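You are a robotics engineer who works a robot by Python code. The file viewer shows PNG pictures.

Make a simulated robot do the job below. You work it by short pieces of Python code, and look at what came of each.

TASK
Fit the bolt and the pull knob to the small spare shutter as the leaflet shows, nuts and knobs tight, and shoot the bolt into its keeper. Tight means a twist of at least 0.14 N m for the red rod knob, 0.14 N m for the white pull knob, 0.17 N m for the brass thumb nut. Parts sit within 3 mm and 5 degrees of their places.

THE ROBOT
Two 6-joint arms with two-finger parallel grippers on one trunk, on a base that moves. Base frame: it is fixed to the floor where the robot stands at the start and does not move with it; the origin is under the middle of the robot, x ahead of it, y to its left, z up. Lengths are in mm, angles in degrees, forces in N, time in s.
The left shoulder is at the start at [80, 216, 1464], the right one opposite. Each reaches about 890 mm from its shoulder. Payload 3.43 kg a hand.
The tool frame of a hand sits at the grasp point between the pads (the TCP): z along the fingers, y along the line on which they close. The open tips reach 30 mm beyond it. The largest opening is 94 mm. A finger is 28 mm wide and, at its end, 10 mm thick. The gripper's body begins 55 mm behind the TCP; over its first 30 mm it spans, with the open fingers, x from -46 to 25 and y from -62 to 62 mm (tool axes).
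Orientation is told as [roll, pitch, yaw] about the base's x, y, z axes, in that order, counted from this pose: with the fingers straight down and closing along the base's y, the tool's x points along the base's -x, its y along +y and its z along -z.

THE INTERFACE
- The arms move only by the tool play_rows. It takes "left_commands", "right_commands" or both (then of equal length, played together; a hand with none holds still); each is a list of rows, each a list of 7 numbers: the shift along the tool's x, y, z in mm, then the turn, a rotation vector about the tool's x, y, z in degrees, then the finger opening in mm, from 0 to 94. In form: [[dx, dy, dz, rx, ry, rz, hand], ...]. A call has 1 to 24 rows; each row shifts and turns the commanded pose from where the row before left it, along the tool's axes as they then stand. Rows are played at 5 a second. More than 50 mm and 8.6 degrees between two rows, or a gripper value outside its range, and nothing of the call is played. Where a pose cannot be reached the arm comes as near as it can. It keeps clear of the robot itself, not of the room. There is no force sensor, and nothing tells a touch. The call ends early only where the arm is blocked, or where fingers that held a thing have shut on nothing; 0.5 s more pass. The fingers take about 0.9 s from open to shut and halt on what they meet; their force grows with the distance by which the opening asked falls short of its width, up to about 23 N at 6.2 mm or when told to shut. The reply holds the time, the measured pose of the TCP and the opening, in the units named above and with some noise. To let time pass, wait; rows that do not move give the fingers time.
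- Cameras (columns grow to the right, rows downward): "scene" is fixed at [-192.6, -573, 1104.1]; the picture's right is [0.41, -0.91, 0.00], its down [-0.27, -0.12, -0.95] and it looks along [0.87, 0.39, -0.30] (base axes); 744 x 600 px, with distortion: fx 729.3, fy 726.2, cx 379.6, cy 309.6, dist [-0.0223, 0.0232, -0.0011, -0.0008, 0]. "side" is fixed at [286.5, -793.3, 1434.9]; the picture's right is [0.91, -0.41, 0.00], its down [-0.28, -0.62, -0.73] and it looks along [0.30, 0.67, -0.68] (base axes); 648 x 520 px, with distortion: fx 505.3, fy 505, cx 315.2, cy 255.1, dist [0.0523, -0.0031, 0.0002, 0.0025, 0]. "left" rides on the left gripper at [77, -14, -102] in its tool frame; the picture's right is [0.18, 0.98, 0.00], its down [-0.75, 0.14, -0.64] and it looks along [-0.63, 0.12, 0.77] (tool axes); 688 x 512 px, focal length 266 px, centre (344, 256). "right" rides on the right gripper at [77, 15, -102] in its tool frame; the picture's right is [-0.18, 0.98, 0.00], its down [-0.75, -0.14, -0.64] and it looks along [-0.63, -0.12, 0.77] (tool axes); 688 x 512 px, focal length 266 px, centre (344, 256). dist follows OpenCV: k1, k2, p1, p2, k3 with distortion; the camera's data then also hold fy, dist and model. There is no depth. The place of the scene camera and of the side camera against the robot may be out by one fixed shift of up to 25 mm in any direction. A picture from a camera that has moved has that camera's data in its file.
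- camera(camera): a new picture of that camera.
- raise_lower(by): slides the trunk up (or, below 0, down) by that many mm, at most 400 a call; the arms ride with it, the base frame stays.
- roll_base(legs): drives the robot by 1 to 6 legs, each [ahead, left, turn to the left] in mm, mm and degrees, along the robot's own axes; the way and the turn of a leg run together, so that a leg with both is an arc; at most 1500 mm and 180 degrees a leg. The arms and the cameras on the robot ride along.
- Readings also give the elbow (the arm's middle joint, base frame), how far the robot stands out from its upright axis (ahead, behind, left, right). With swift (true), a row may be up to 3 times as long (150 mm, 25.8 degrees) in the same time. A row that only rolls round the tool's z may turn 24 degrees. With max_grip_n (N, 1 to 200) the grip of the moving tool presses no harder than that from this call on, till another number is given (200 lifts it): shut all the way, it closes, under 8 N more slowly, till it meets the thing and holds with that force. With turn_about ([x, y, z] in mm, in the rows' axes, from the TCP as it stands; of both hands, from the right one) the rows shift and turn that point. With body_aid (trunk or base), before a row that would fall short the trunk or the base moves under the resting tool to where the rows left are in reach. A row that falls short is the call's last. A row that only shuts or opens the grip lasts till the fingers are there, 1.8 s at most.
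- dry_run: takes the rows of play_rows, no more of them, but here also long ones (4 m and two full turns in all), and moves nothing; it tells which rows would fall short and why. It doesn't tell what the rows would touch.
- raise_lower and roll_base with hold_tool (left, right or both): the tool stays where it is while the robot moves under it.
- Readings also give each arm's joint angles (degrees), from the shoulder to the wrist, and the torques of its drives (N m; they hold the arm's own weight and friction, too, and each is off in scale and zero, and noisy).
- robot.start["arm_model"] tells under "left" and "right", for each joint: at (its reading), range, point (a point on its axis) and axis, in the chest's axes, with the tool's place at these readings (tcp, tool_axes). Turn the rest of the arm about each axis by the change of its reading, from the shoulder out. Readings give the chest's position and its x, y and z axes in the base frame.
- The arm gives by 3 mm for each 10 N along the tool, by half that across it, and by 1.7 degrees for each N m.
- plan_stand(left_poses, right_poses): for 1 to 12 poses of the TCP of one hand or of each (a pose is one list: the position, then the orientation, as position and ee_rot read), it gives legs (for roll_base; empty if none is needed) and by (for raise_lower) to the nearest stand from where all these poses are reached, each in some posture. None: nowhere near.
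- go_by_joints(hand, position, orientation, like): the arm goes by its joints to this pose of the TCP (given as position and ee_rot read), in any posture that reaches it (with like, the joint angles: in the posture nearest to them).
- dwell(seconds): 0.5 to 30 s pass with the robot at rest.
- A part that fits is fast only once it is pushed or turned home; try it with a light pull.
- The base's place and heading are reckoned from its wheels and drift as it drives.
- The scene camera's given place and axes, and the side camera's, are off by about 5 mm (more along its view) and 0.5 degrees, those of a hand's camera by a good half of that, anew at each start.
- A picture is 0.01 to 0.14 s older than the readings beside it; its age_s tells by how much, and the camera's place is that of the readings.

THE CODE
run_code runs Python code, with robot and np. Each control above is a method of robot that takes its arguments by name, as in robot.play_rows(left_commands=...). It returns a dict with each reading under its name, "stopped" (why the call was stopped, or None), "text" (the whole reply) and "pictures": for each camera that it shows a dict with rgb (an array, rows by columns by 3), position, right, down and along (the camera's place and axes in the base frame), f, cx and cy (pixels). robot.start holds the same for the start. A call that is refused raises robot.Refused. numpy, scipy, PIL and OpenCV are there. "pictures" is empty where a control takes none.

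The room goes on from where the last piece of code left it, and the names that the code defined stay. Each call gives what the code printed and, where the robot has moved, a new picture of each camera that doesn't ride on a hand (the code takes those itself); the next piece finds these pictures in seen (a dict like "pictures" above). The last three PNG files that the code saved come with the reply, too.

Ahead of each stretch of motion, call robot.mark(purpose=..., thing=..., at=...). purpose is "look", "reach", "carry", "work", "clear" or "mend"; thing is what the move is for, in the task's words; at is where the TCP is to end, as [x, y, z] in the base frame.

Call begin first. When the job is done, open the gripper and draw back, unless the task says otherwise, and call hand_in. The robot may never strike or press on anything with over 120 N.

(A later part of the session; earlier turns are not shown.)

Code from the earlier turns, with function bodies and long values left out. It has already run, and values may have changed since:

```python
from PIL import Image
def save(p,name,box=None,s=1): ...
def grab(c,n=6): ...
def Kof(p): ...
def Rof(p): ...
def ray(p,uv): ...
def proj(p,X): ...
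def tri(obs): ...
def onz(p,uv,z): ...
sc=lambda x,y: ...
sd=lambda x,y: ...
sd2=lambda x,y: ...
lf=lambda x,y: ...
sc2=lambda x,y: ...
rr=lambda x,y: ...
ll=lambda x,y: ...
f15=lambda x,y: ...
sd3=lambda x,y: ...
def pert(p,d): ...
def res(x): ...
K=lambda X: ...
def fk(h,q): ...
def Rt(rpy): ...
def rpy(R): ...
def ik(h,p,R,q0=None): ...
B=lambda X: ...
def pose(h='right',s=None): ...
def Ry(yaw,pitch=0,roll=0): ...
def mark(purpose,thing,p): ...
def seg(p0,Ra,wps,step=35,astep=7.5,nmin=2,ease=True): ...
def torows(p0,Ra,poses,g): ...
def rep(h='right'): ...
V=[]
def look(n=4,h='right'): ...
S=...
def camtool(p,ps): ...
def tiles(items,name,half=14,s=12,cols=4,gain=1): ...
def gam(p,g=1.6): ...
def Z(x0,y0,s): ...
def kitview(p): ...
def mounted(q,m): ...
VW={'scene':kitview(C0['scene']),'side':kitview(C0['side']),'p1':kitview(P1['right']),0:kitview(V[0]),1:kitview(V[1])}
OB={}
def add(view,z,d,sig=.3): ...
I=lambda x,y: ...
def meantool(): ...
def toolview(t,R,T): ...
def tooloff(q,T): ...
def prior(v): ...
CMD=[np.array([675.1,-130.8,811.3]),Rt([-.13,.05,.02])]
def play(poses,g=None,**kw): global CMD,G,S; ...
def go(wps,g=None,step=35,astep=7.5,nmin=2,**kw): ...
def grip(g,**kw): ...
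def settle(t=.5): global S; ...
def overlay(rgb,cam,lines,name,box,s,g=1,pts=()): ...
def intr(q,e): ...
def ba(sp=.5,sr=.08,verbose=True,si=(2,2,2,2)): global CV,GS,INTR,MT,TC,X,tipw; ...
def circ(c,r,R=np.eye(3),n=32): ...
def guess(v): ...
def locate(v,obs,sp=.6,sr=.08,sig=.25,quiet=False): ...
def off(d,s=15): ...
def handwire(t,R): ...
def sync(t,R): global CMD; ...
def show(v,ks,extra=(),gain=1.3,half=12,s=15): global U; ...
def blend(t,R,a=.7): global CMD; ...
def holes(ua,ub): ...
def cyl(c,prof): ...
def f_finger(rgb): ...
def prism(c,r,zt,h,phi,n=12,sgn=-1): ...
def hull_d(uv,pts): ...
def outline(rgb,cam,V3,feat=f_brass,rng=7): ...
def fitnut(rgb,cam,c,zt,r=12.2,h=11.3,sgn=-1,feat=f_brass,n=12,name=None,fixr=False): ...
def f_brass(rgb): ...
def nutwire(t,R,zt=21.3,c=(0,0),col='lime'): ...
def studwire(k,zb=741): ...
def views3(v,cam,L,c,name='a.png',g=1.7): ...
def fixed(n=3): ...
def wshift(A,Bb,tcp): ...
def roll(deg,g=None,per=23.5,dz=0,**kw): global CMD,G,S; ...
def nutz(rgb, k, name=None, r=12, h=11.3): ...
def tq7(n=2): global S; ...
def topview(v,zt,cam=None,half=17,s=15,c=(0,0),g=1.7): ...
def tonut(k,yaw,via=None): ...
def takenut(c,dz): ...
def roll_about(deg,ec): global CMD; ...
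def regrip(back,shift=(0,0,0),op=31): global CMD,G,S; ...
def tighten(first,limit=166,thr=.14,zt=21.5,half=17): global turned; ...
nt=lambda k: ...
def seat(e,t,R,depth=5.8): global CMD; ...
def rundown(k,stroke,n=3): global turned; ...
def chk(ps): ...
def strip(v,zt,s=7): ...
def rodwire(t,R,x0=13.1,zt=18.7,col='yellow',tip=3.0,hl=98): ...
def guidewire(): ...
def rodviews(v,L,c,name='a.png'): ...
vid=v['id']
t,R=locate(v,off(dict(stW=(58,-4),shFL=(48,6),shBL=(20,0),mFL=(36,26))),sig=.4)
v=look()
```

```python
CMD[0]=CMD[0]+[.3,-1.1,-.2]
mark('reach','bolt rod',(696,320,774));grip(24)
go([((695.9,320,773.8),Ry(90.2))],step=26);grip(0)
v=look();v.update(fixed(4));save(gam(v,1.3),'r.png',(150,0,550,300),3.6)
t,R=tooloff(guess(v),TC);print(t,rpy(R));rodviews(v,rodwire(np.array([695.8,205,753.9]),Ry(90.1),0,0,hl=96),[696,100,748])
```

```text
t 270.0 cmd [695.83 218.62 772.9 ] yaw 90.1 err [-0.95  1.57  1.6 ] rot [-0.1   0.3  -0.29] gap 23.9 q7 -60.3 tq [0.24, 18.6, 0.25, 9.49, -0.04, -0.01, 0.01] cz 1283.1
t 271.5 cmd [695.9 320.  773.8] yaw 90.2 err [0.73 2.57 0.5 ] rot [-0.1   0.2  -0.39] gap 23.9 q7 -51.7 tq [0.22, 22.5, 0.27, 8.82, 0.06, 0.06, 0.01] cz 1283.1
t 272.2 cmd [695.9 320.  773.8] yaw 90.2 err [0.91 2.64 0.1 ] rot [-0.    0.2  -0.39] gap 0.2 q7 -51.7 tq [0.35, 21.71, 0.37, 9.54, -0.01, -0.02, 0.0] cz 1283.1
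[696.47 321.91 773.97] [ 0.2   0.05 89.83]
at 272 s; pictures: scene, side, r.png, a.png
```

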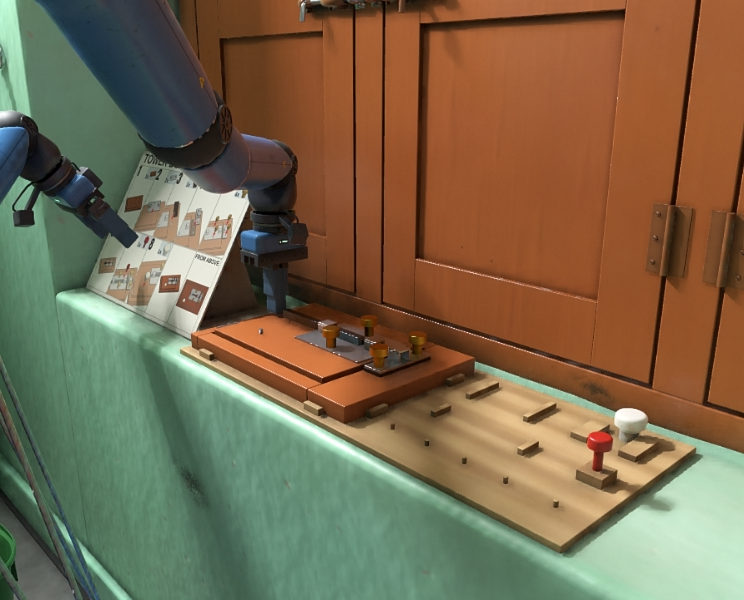

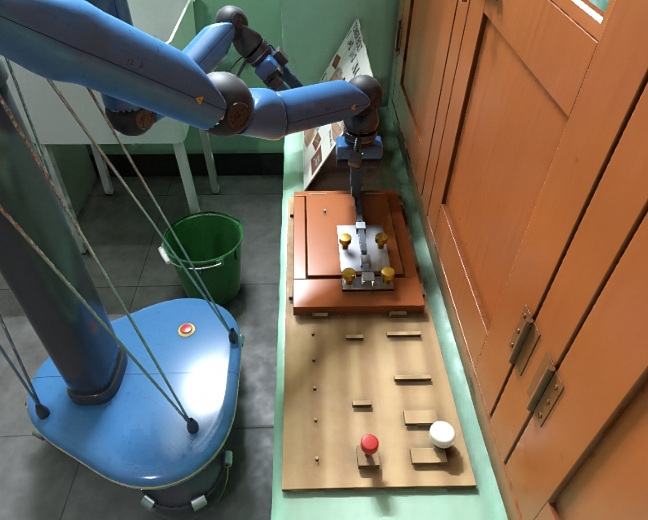

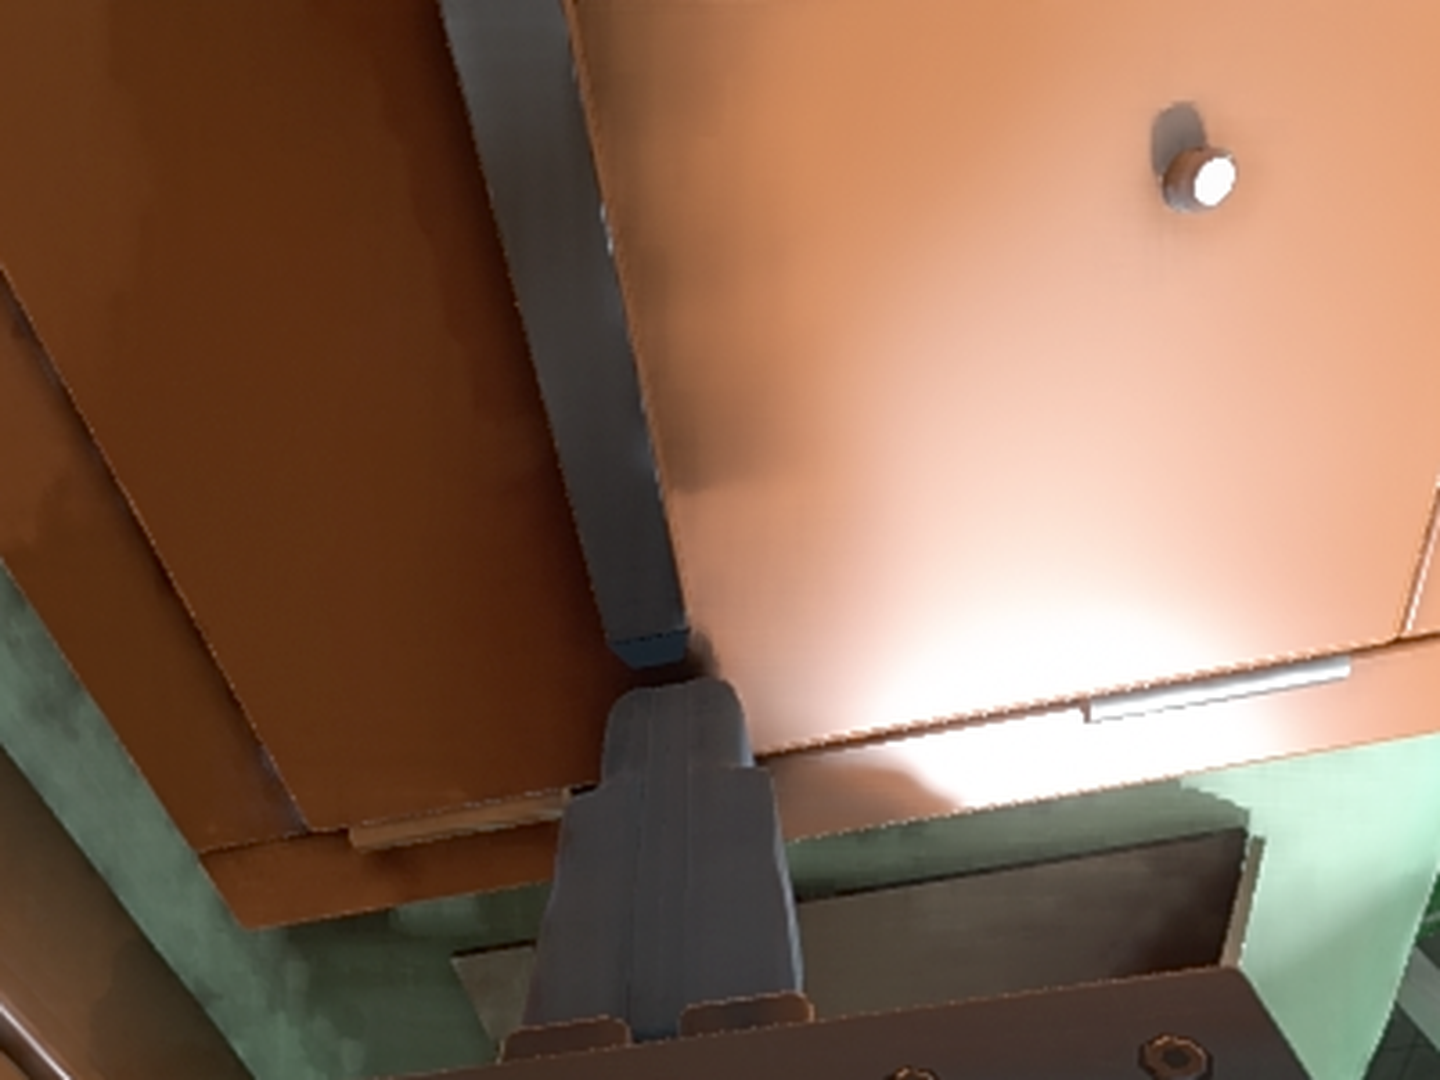

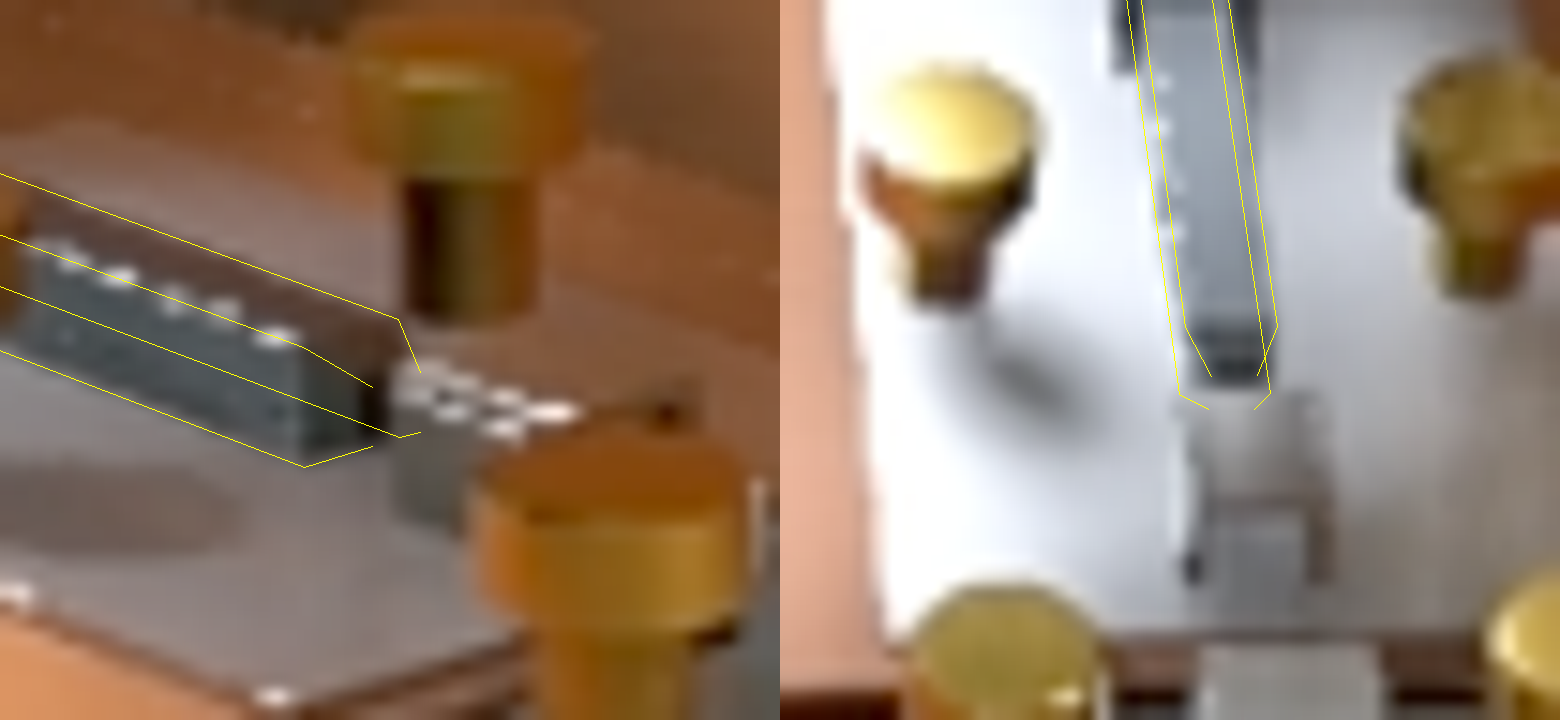

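```python
print({k:np.round(x,1).tolist() for k,x in X.items()})
v=look();v.update(fixed());save(gam(v,1.3),'a.png',s=1.5);save(v['side'],'b.png',s=1.5);save(v['scene'],'c.png',s=1.5)
```

```text
{'boardFR': [544.1, -321.2, 708.0], 'boardBR': [812.3, -320.0, 708.0], 'plate_h1': [652.8, -175.6, 720.2], 'plate_h2': [724.8, -174.6, 720.3], 'pk_h1': [786.7, -85.7, 715.8], 'pk_h2': [771.0, -155.7, 723.4], 'kp_h1': [653.9, -75.7, 719.9], 'kp_h2': [724.2, -59.8, 719.9], 'rod_h': [559.5, -191.8, 720.4], 'red': [664.6, -281.5, 759.0], 'white': [773.5, -257.7, 739.2], 'n1': [591.5, -57.0, 737.3], 'n2': [591.6, -112.0, 737.2], 'n3': [591.6, -166.8, 737.3], 'n4': [592.2, -221.8, 737.3], 'stK1': [660.4, 40.7, 749.7], 'stK2': [732.2, 40.9, 749.6], 'plFR': [642.5, -245.3, 720.3], 'plFL': [640.3, -106.0, 720.1], 'shBR': [795.6, -8.6, 732.2], 'stP1': [660.1, 138.8, 749.7], 'stP2': [731.9, 139.1, 749.6], 'stW': [623.5, 258.8, 746.6], 'shFR': [557.3, -10.4, 732.3], 'shFL': [556.1, 347.8, 732.3], 'shBL': [794.7, 349.4, 732.3], 'leafFR': [585.6, 64.7, 738.2], 'leafBR': [767.3, 65.2, 738.2], 'boardFL': [540.4, 355.8, 708.0], 'plBL': [735.2, -104.8, 720.4], 'plBR': [737.2, -244.4, 720.3], 'kpFR': [646.2, -93.5, 719.6], 'kpFL': [639.2, -62.9, 719.8], 'kpBL': [732.0, -42.0, 719.6], 'gL_FR': [679.2, -135.1, 736.1], 'gL_FL': [678.6, -113.6, 736.1], 'gL_BL': [697.1, -113.3, 736.0], 'gL_BR': [697.2, -134.2, 736.2], 'gR_FR': [680.9, -236.6, 736.2], 'gR_FL': [680.6, -214.8, 736.1], 'gR_BL': [698.5, -214.8, 736.1], 'gR_BR': [698.9, -236.2, 736.2], 'gK_FR': [681.5, -80.3, 736.5], 'gK_FL': [676.7, -59.6, 736.6], 'gK_BL': [696.9, -55.0, 736.5], 'gK_BR': [701.7, -74.8, 736.4], 'pk_a': [753.4, -163.5, 723.9], 'pk_b': [783.7, -170.4, 724.8], 'kpBR': [739.3, -71.8, 719.9], 'pk_c': [804.9, -77.7, 713.7], 'pk_d':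 [773.8, -71.6, 714.6], 'mFR': [648.6, 71.1, 742.7], 'mFL': [647.6, 208.8, 742.7], 'nK1': [660.7, 41.9, 769.6], 'aL1': [686.5, 179.8, 757.8], 'aL2': [686.7, 200.8, 757.8], 'aL3': [704.6, 201.7, 757.7], 'aL4': [705.0, 180.4, 757.7], 'aK1': [686.1, 30.8, 759.9], 'aK2': [686.5, 52.5, 759.8], 'aK3': [706.3, 52.9, 759.6], 'aK4': [706.4, 31.3, 759.8], 'rA': [557.0, -281.4, 720.0], 'rB': [568.4, -281.1, 720.3], 'rD': [551.0, -102.1, 720.1], 'rC': [562.8, -101.8, 720.2]}
at 272 s; pictures: a.png, b.png, c.png
```

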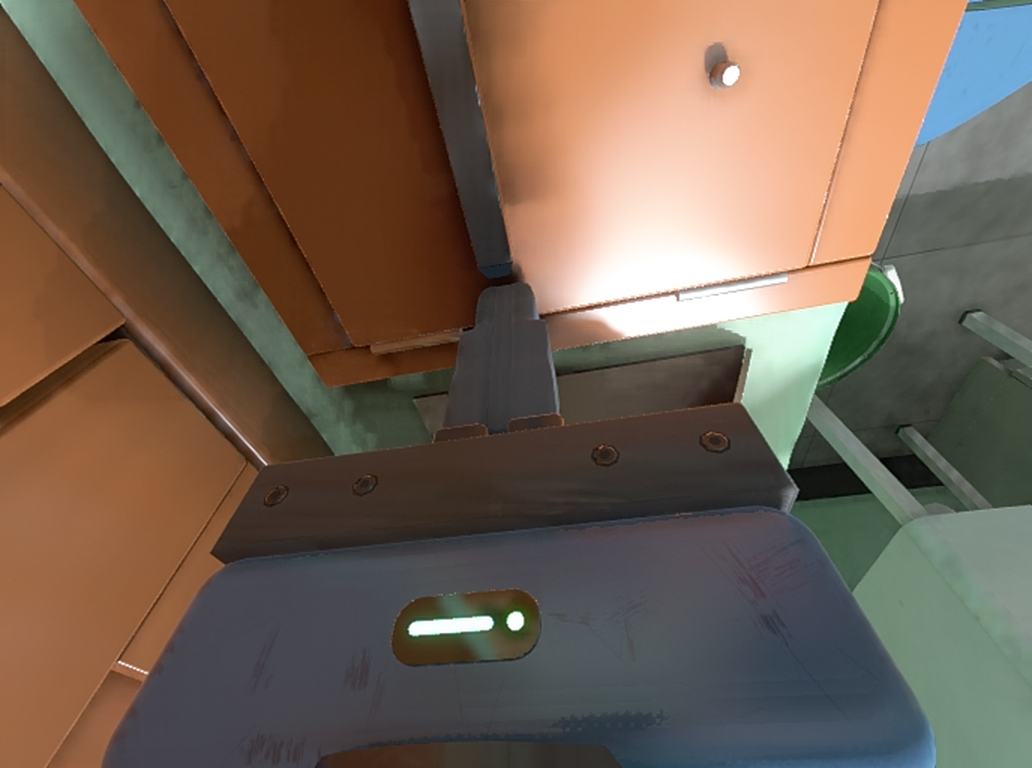

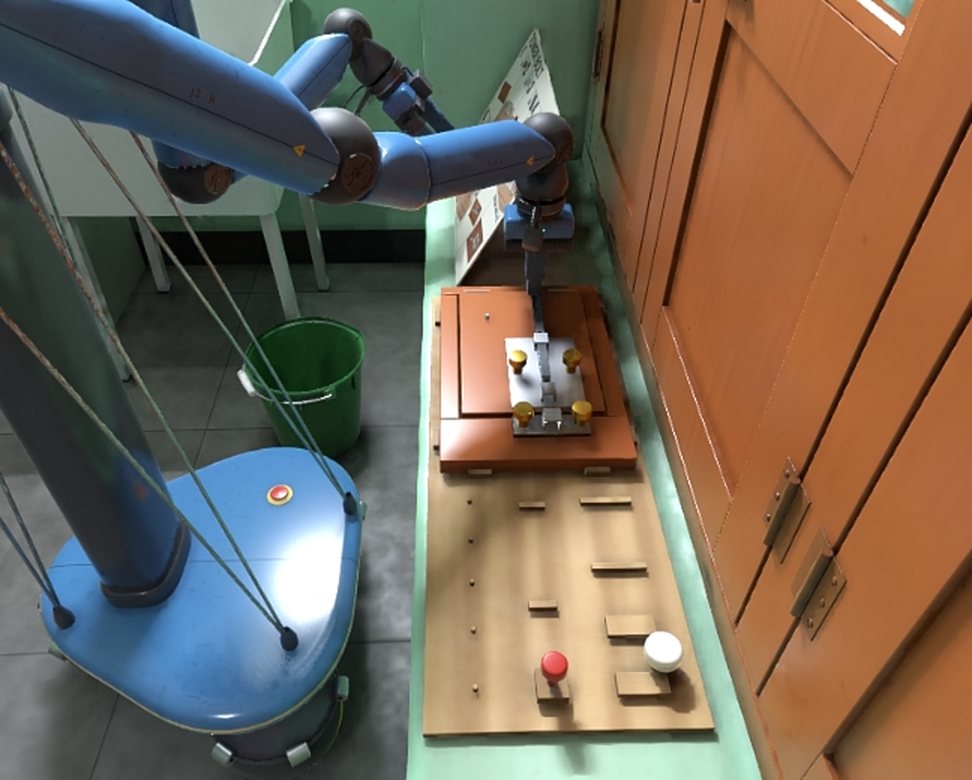

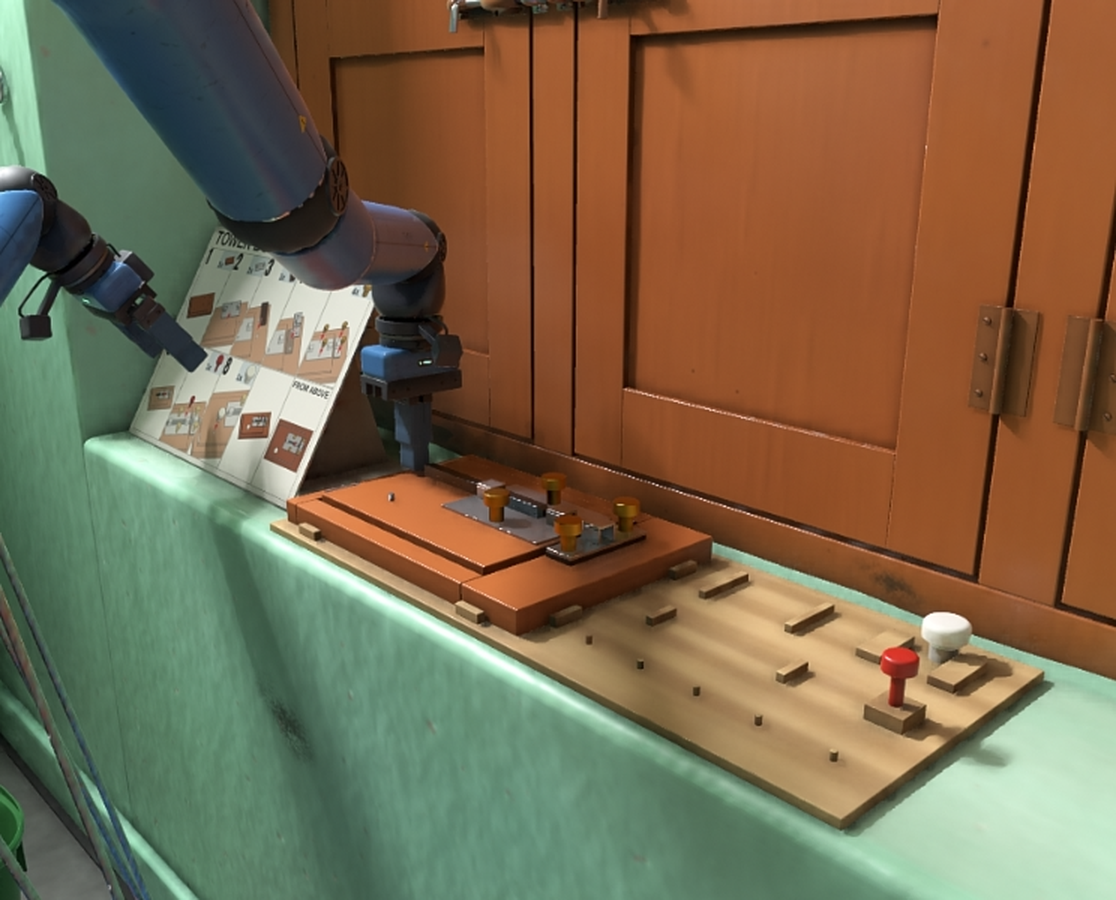

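```python
print(S['right_joint torques'])
mark('work','bolt rod',[695.9,220,774.3])
go([(np.array([695.7,298,774.2]),CMD[1])],step=5)
v=look();v.update(fixed());save(gam(v,1.5),'a.png',s=1.5);save(v['side'],'b.png',(310,190,420,310),7);save(v['scene'],'c.png',(255,290,445,390),6)
```

```text
[0.35, 21.71, 0.37, 9.54, -0.01, -0.02, 0.0]
t 273.9 cmd [695.7 298.  774.2] yaw 90.2 err [-1.11  1.04  0.2 ] rot [-0.    0.2  -0.39] gap 0.2 q7 -53.4 tq [0.68, 20.72, 0.31, 9.68, -0.19, -0.12, -0.01] cz 1283.1
at 274 s; pictures: scene, side, a.png, b.png, c.png
```

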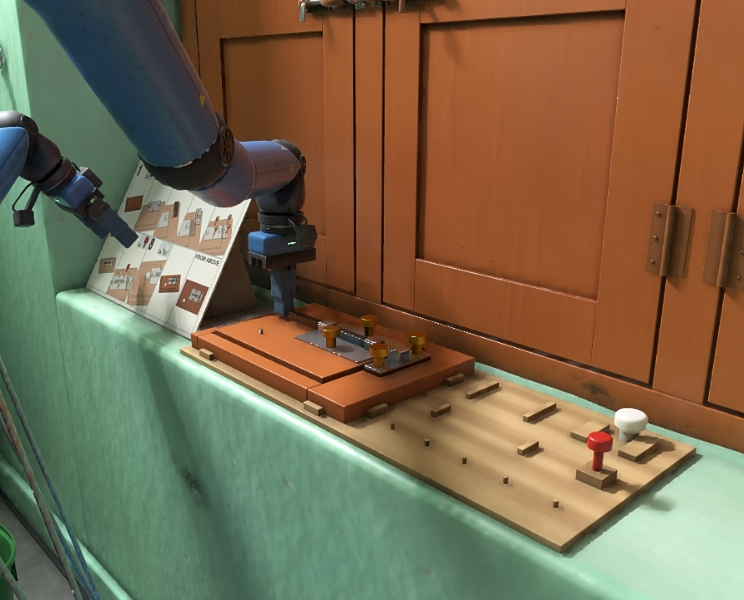

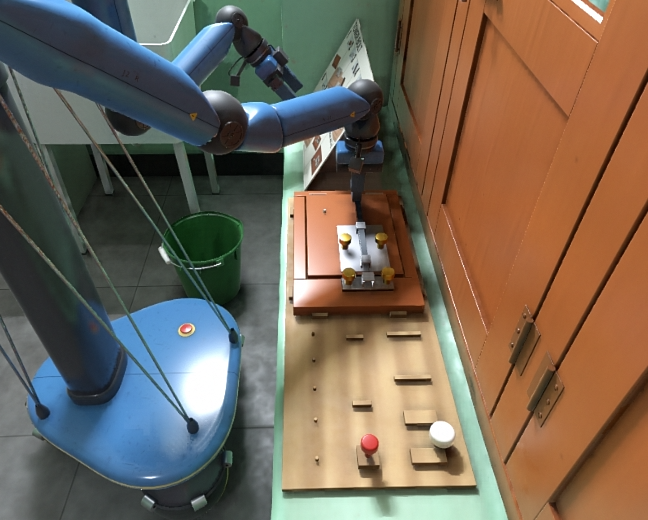

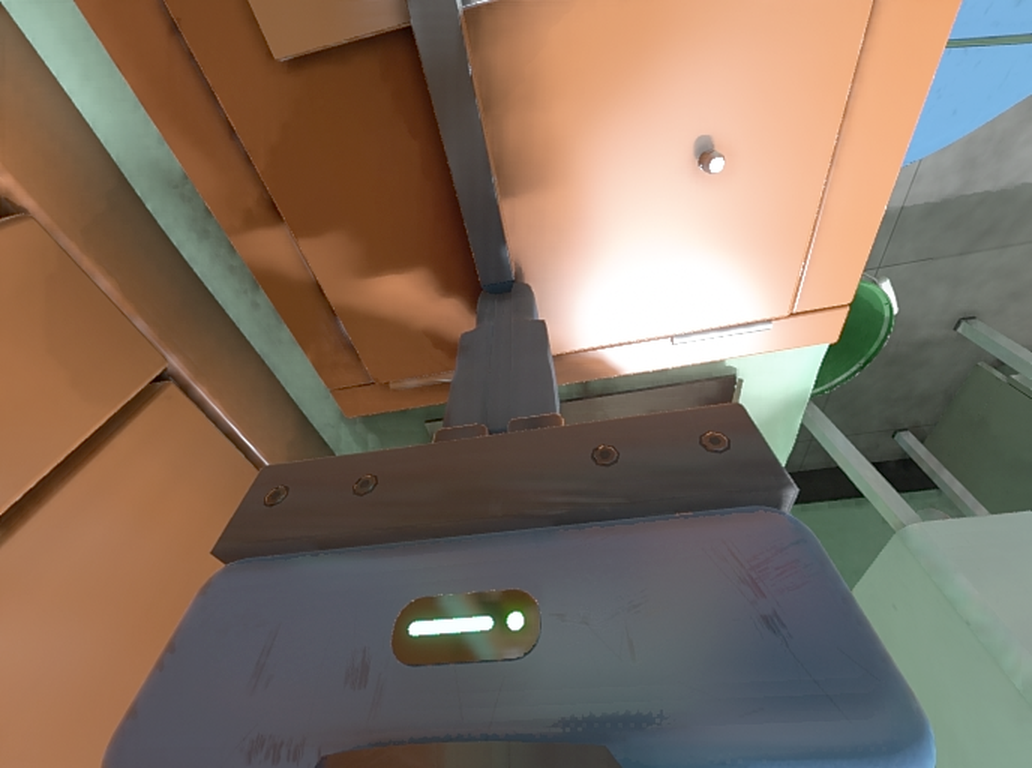

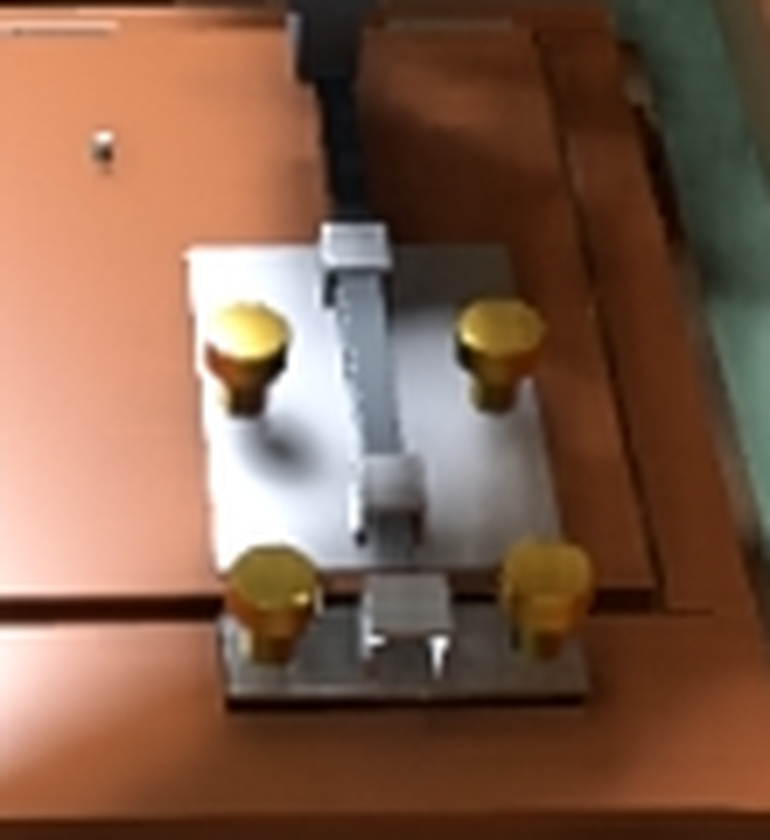

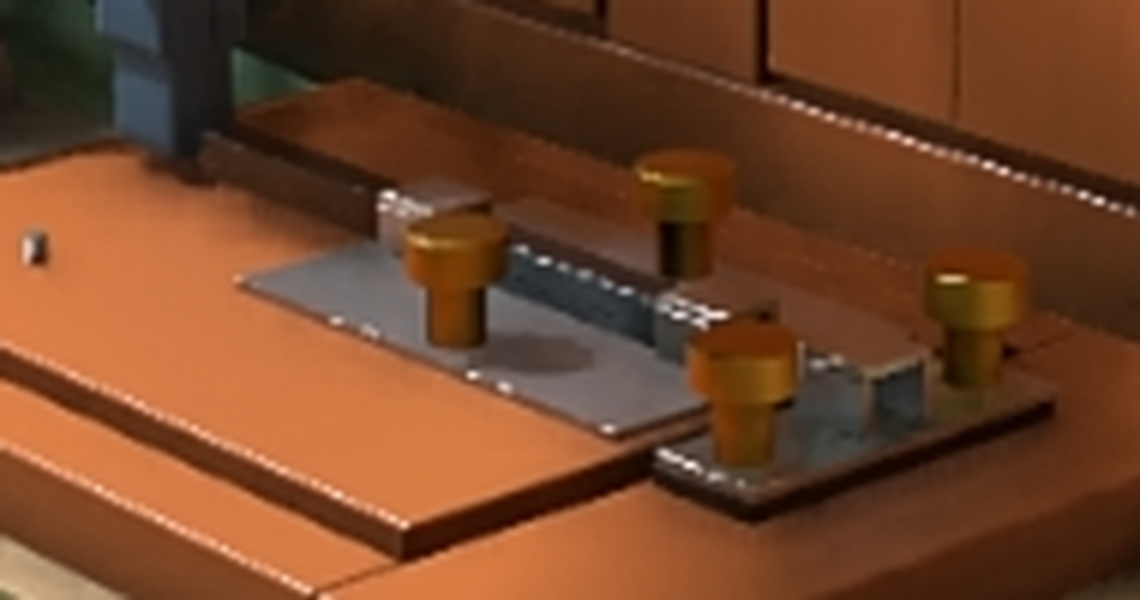

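```python
go([(np.array([695.7,264,774.4]),CMD[1],3),(np.array([695.7,249,774.4]),CMD[1],3)],step=12)
v=look();v.update(fixed());save(gam(v,1.5),'a.png',s=1.5);save(v['side'],'b.png',(310,190,420,310),7);save(v['scene'],'c.png',(255,290,445,390),6)
```

```text
t 275.5 cmd [695.7 249.  774.4] yaw 90.2 err [-0.22  1.49 -0.3 ] rot [-0.    0.2  -0.39] gap 0.2 q7 -57.5 tq [0.62, 19.88, 0.35, 9.08, -0.22, -0.04, 0.0] cz 1283.1
at 276 s; pictures: scene, side, a.png, b.png, c.png
```

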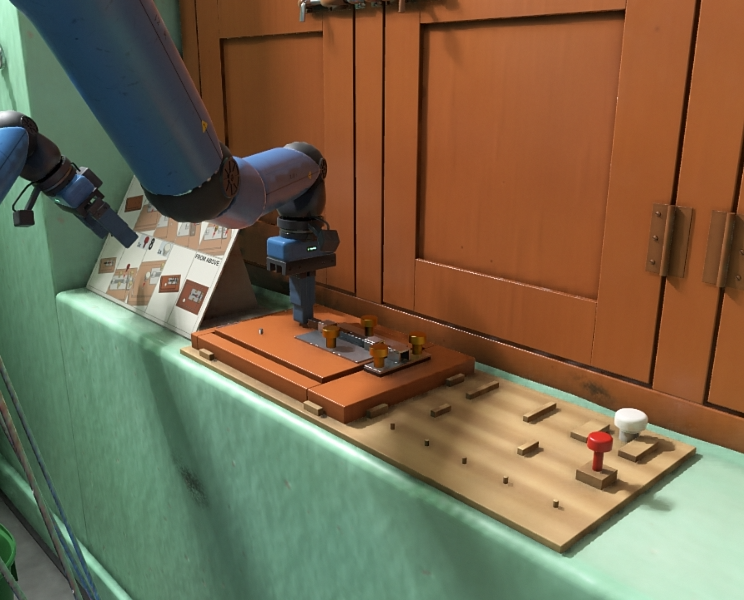

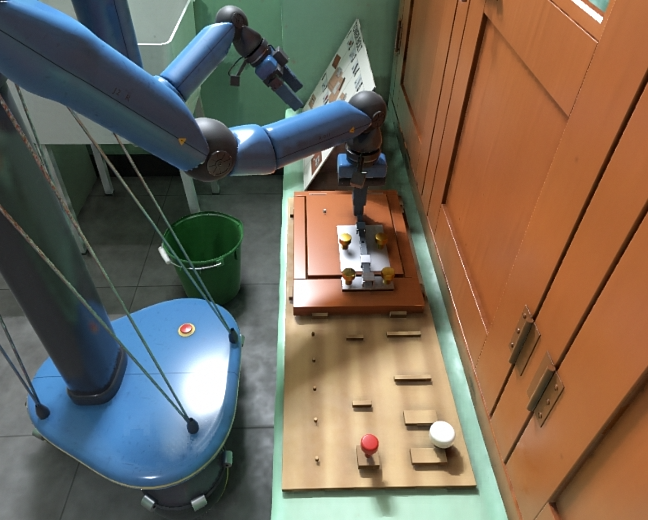

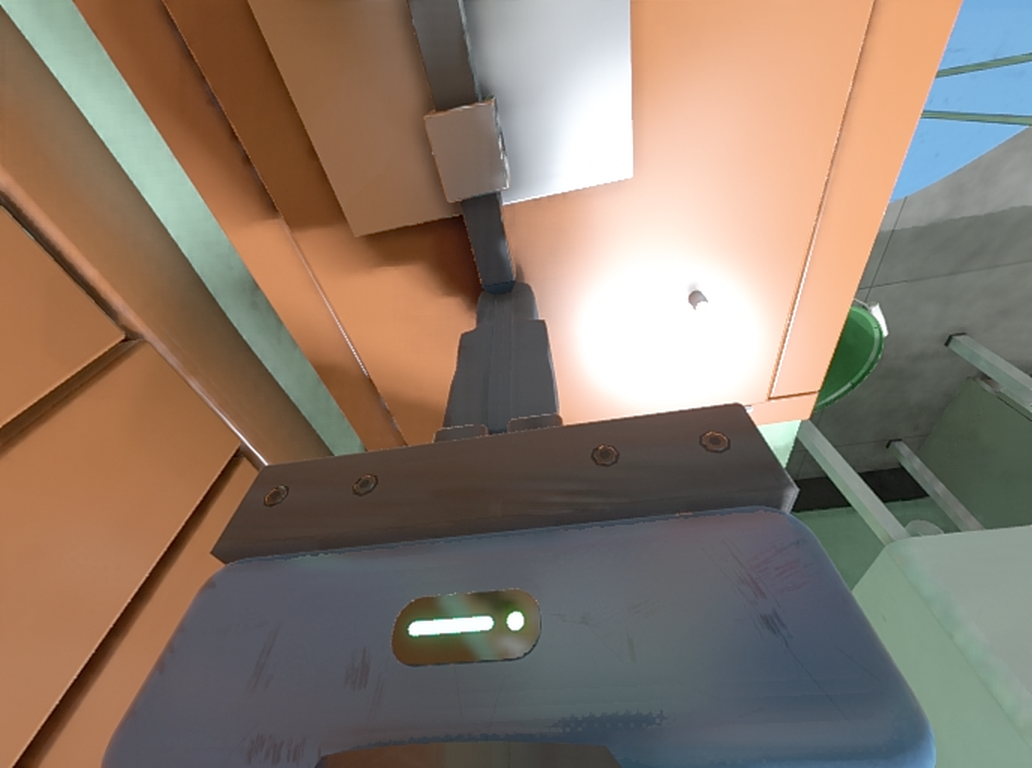

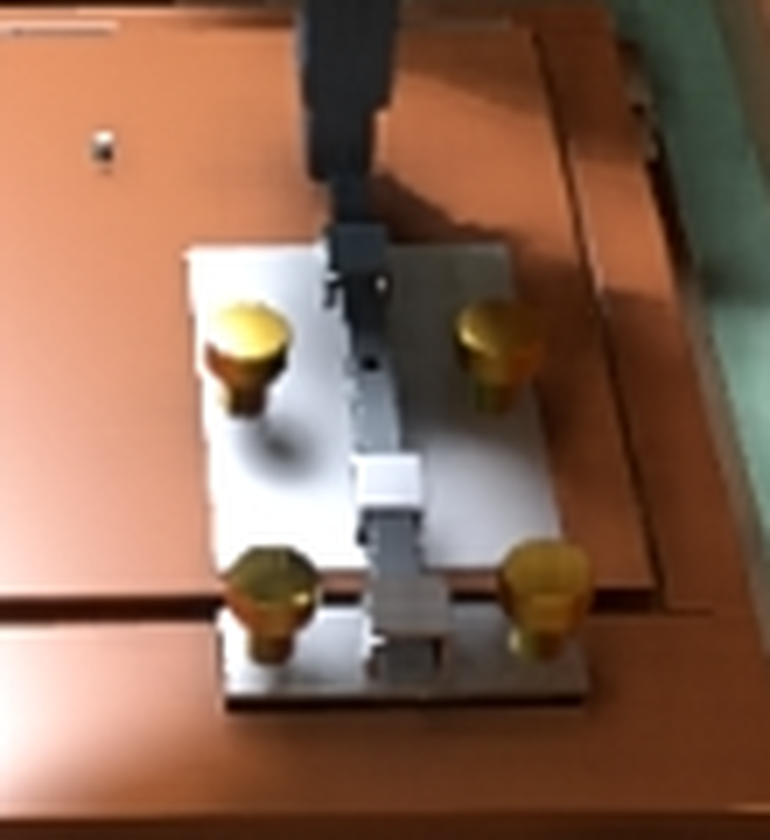

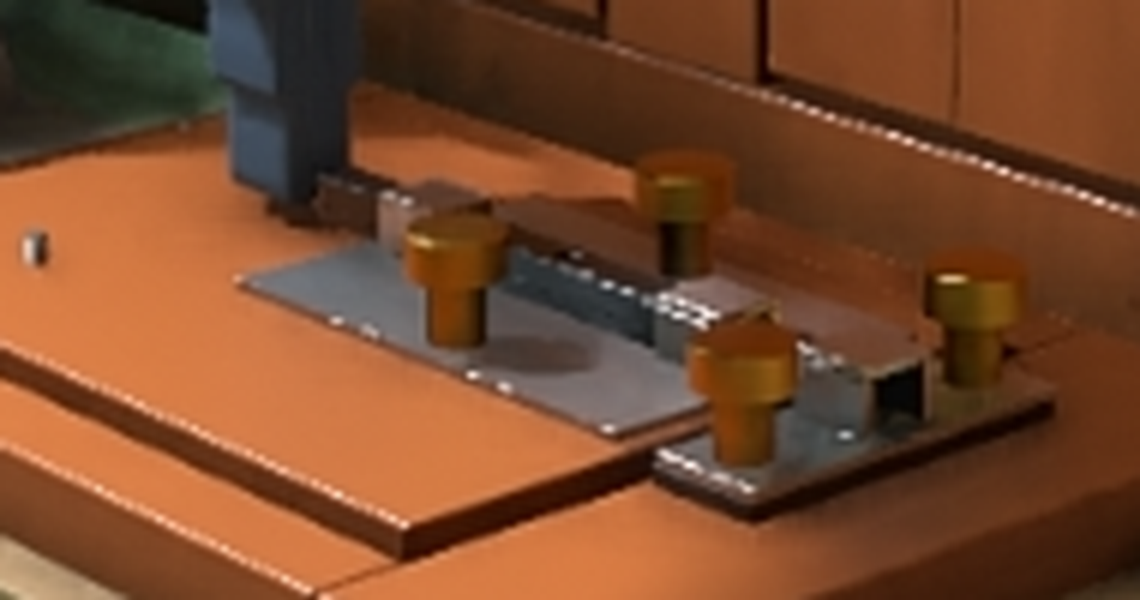

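```python
p=grab('side',10)
def darkc(rgb,u0,r=2.2):
    g=rgb.astype(float).mean(2);x0,y0=int(round(u0[0])),int(round(u0[1]))
    print(np.round(g[y0-4:y0+5,x0-4:x0+5]).astype(int),x0,y0)
u0=Z(310,190,7)(371,361);darkc(p['rgb'],u0);print(u0,onz(CV['side'],u0,753.9))
show(v,['aL1','aL2','aL3','aL4','mFL','stW'])
save(gam(v,1.8),'a.png',(275,55,385,215),6)
```

```text
[[171 146  45  36  35  33  30  38  42]
 [169 152  55  49  48  46  39  40  42]
 [167 159  66  58  55  53  46  44  42]
 [164 155  78  63  53  54  55  53  46]
 [169 132 102  57  22  25  64  58  44]
 [176 132 121  65  24  22  67  69  45]
 [179 143 116  99 101 100 104  82  51]
 [185 181 162 110 113 112 110  97  63]
 [191 196 172 120 120 119 117 110  69]] 362 241
(362.5, 241.07142857142856) [696.34 142.96 753.9 ]
at 276 s; pictures: t.png, a.png
```

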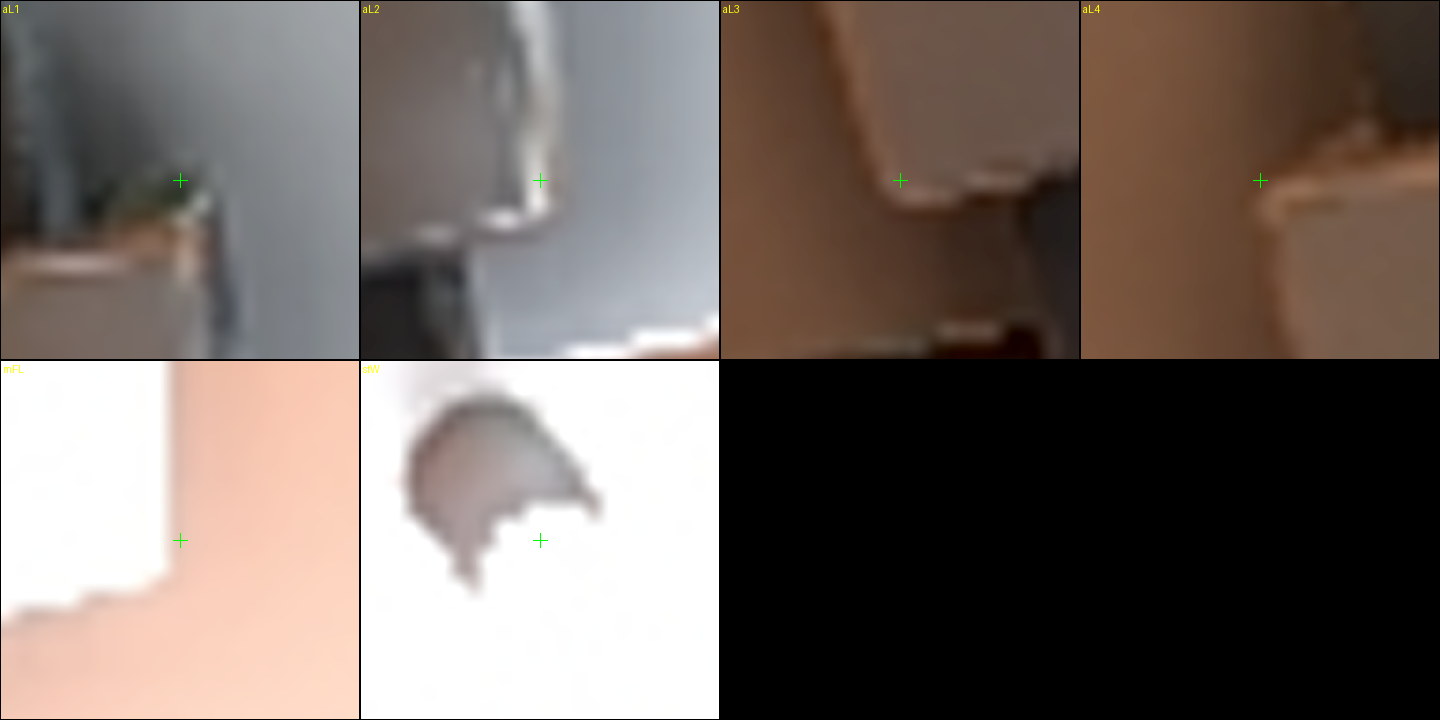

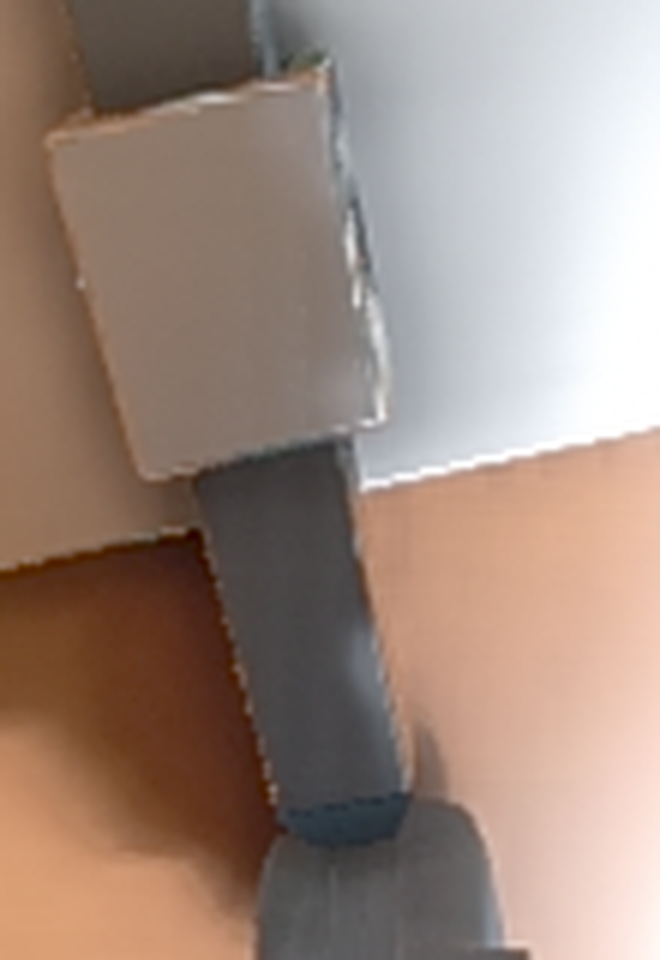

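```python
t,R=locate(v,off({'aL1':(14,50),'aL2':(8,40),'aL3':(-8,26),'aL4':(-2,14),'mFL':(-8,38)}))
z=Z(275,55,6)
for a in [(276,814),(409,794),(290,843),(392,835)]: print(onz(v['cam'],z(*a),753.9),onz(v['cam'],z(*a),751))
print(onz(CV['side'],(362.5,241.5),753.9))
print(onz(CV['scene'],Z(255,290,6)(572,257),753.9))
for k in('aL1','aL4','aK2','aK3'): print(k,proj(CV['side'],X[k]))
gR=[[687,78.7,757.7],[705,78.7,757.7],[705,100,757.7],[687,100,757.7],[687,78.7,757.7]]
L=[([X[k] for k in('aL1','aL2','aL3','aL4','aL1')],'lime'),([X[k] for k in('aK1','aK2','aK3','aK4','aK1')],'lime'),(gR,'lime'),(circ([696.1,141,753.9],3),'red')]+[(circ(nt(k),12),'cyan') for k in('stK1','stK2','stP1','stP2')]
overlay(p['rgb'],CV['side'],L,'b.png',(335,210,400,295),12,1.2)
overlay(grab('scene',8)['rgb'],CV['scene'],L,'c.png',(300,305,430,380),10,1.4);
```

```text
tool [695.64 250.12 773.49] [ 0.28  0.07 90.01] minus cmd [-0.06  1.12 -0.91] d [-0.05 -0.76 -0.33 -0.03  0.02  0.2 ] res [-0.78 -0.64 -0.59 -0.38  0.52  0.34  0.33  1.47  0.24 -0.11]
[702.26 230.78 753.9 ] [702.78 232.09 751.  ]
[690.57 231.16 753.9 ] [690.82 232.48 751.  ]
[701.72 233.68 753.9 ] [702.22 235.06 751.  ]
[692.76 234.64 753.9 ] [693.06 236.04 751.  ]
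[696.22 141.65 753.9 ]
[696.76 140.21 753.9 ]
aL1 [[356.18 227.94]]
aL4 [[365.13 227.7 ]]
aK2 [[361.91 270.49]]
aK3 [[372.51 270.29]]
at 276 s; pictures: b.png, c.png
```

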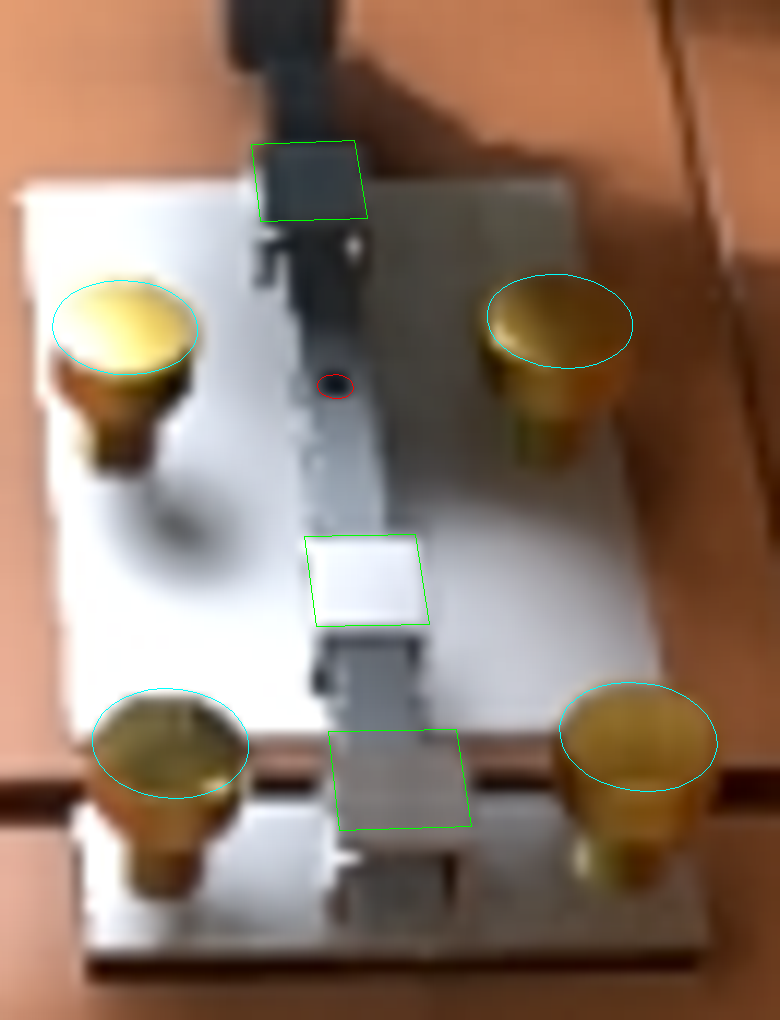

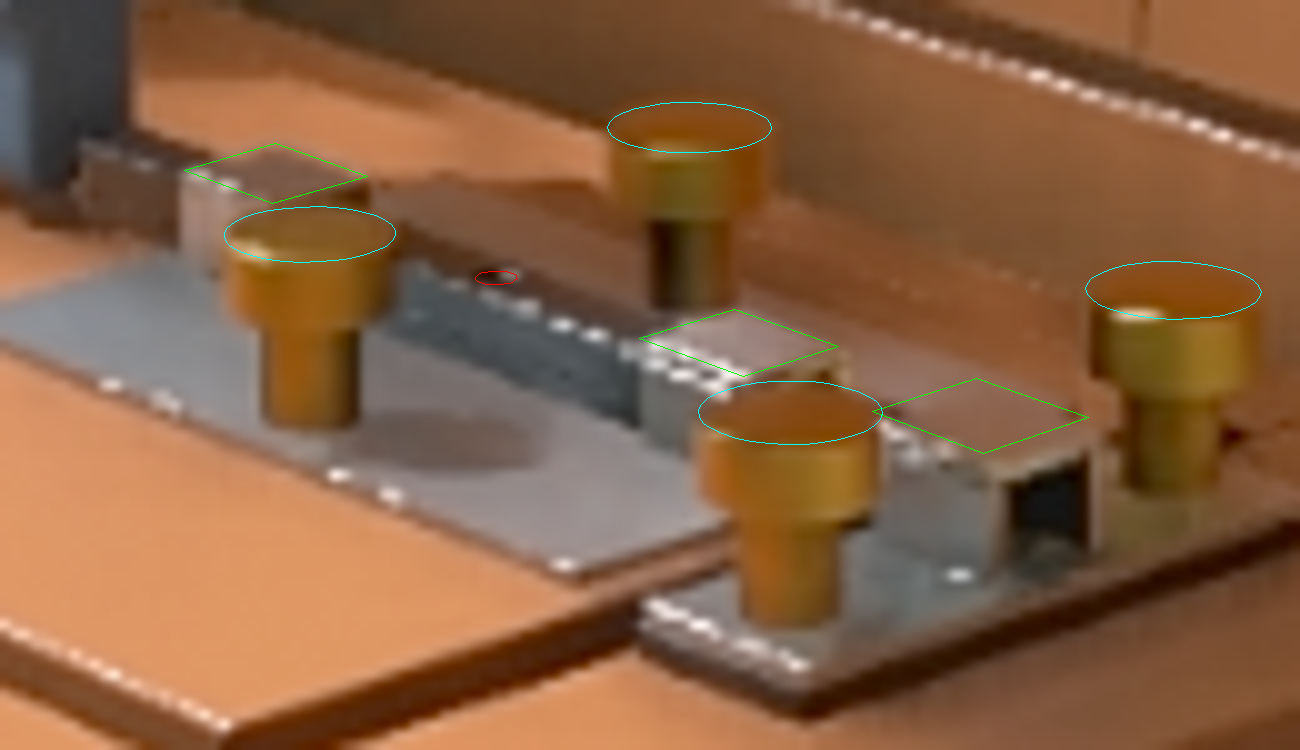

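```python
mark('work','bolt rod',[695.9,218.4,775.2])
go([(np.array([695.9,226,775.2]),CMD[1],2.3),(np.array([695.9,218.5,775.2]),CMD[1],1.7)],step=12)
v=look();v.update(fixed());save(v['side'],'b.png',(310,190,420,310),7)
show(v,['aL1','aL2','aL3','aL4','mFL','stW'])
save(gam(v,1.8),'a.png',(285,100,385,215),8)
```

```text
t 277.0 cmd [695.9 218.5 775.2] yaw 90.2 err [-1.23  1.92  0.3 ] rot [-0.    0.2  -0.39] gap 0.2 q7 -60.2 tq [0.85, 18.19, 0.26, 9.8, -0.18, -0.12, -0.01] cz 1283.1
at 277 s; pictures: scene, side, b.png, t.png, a.png
```

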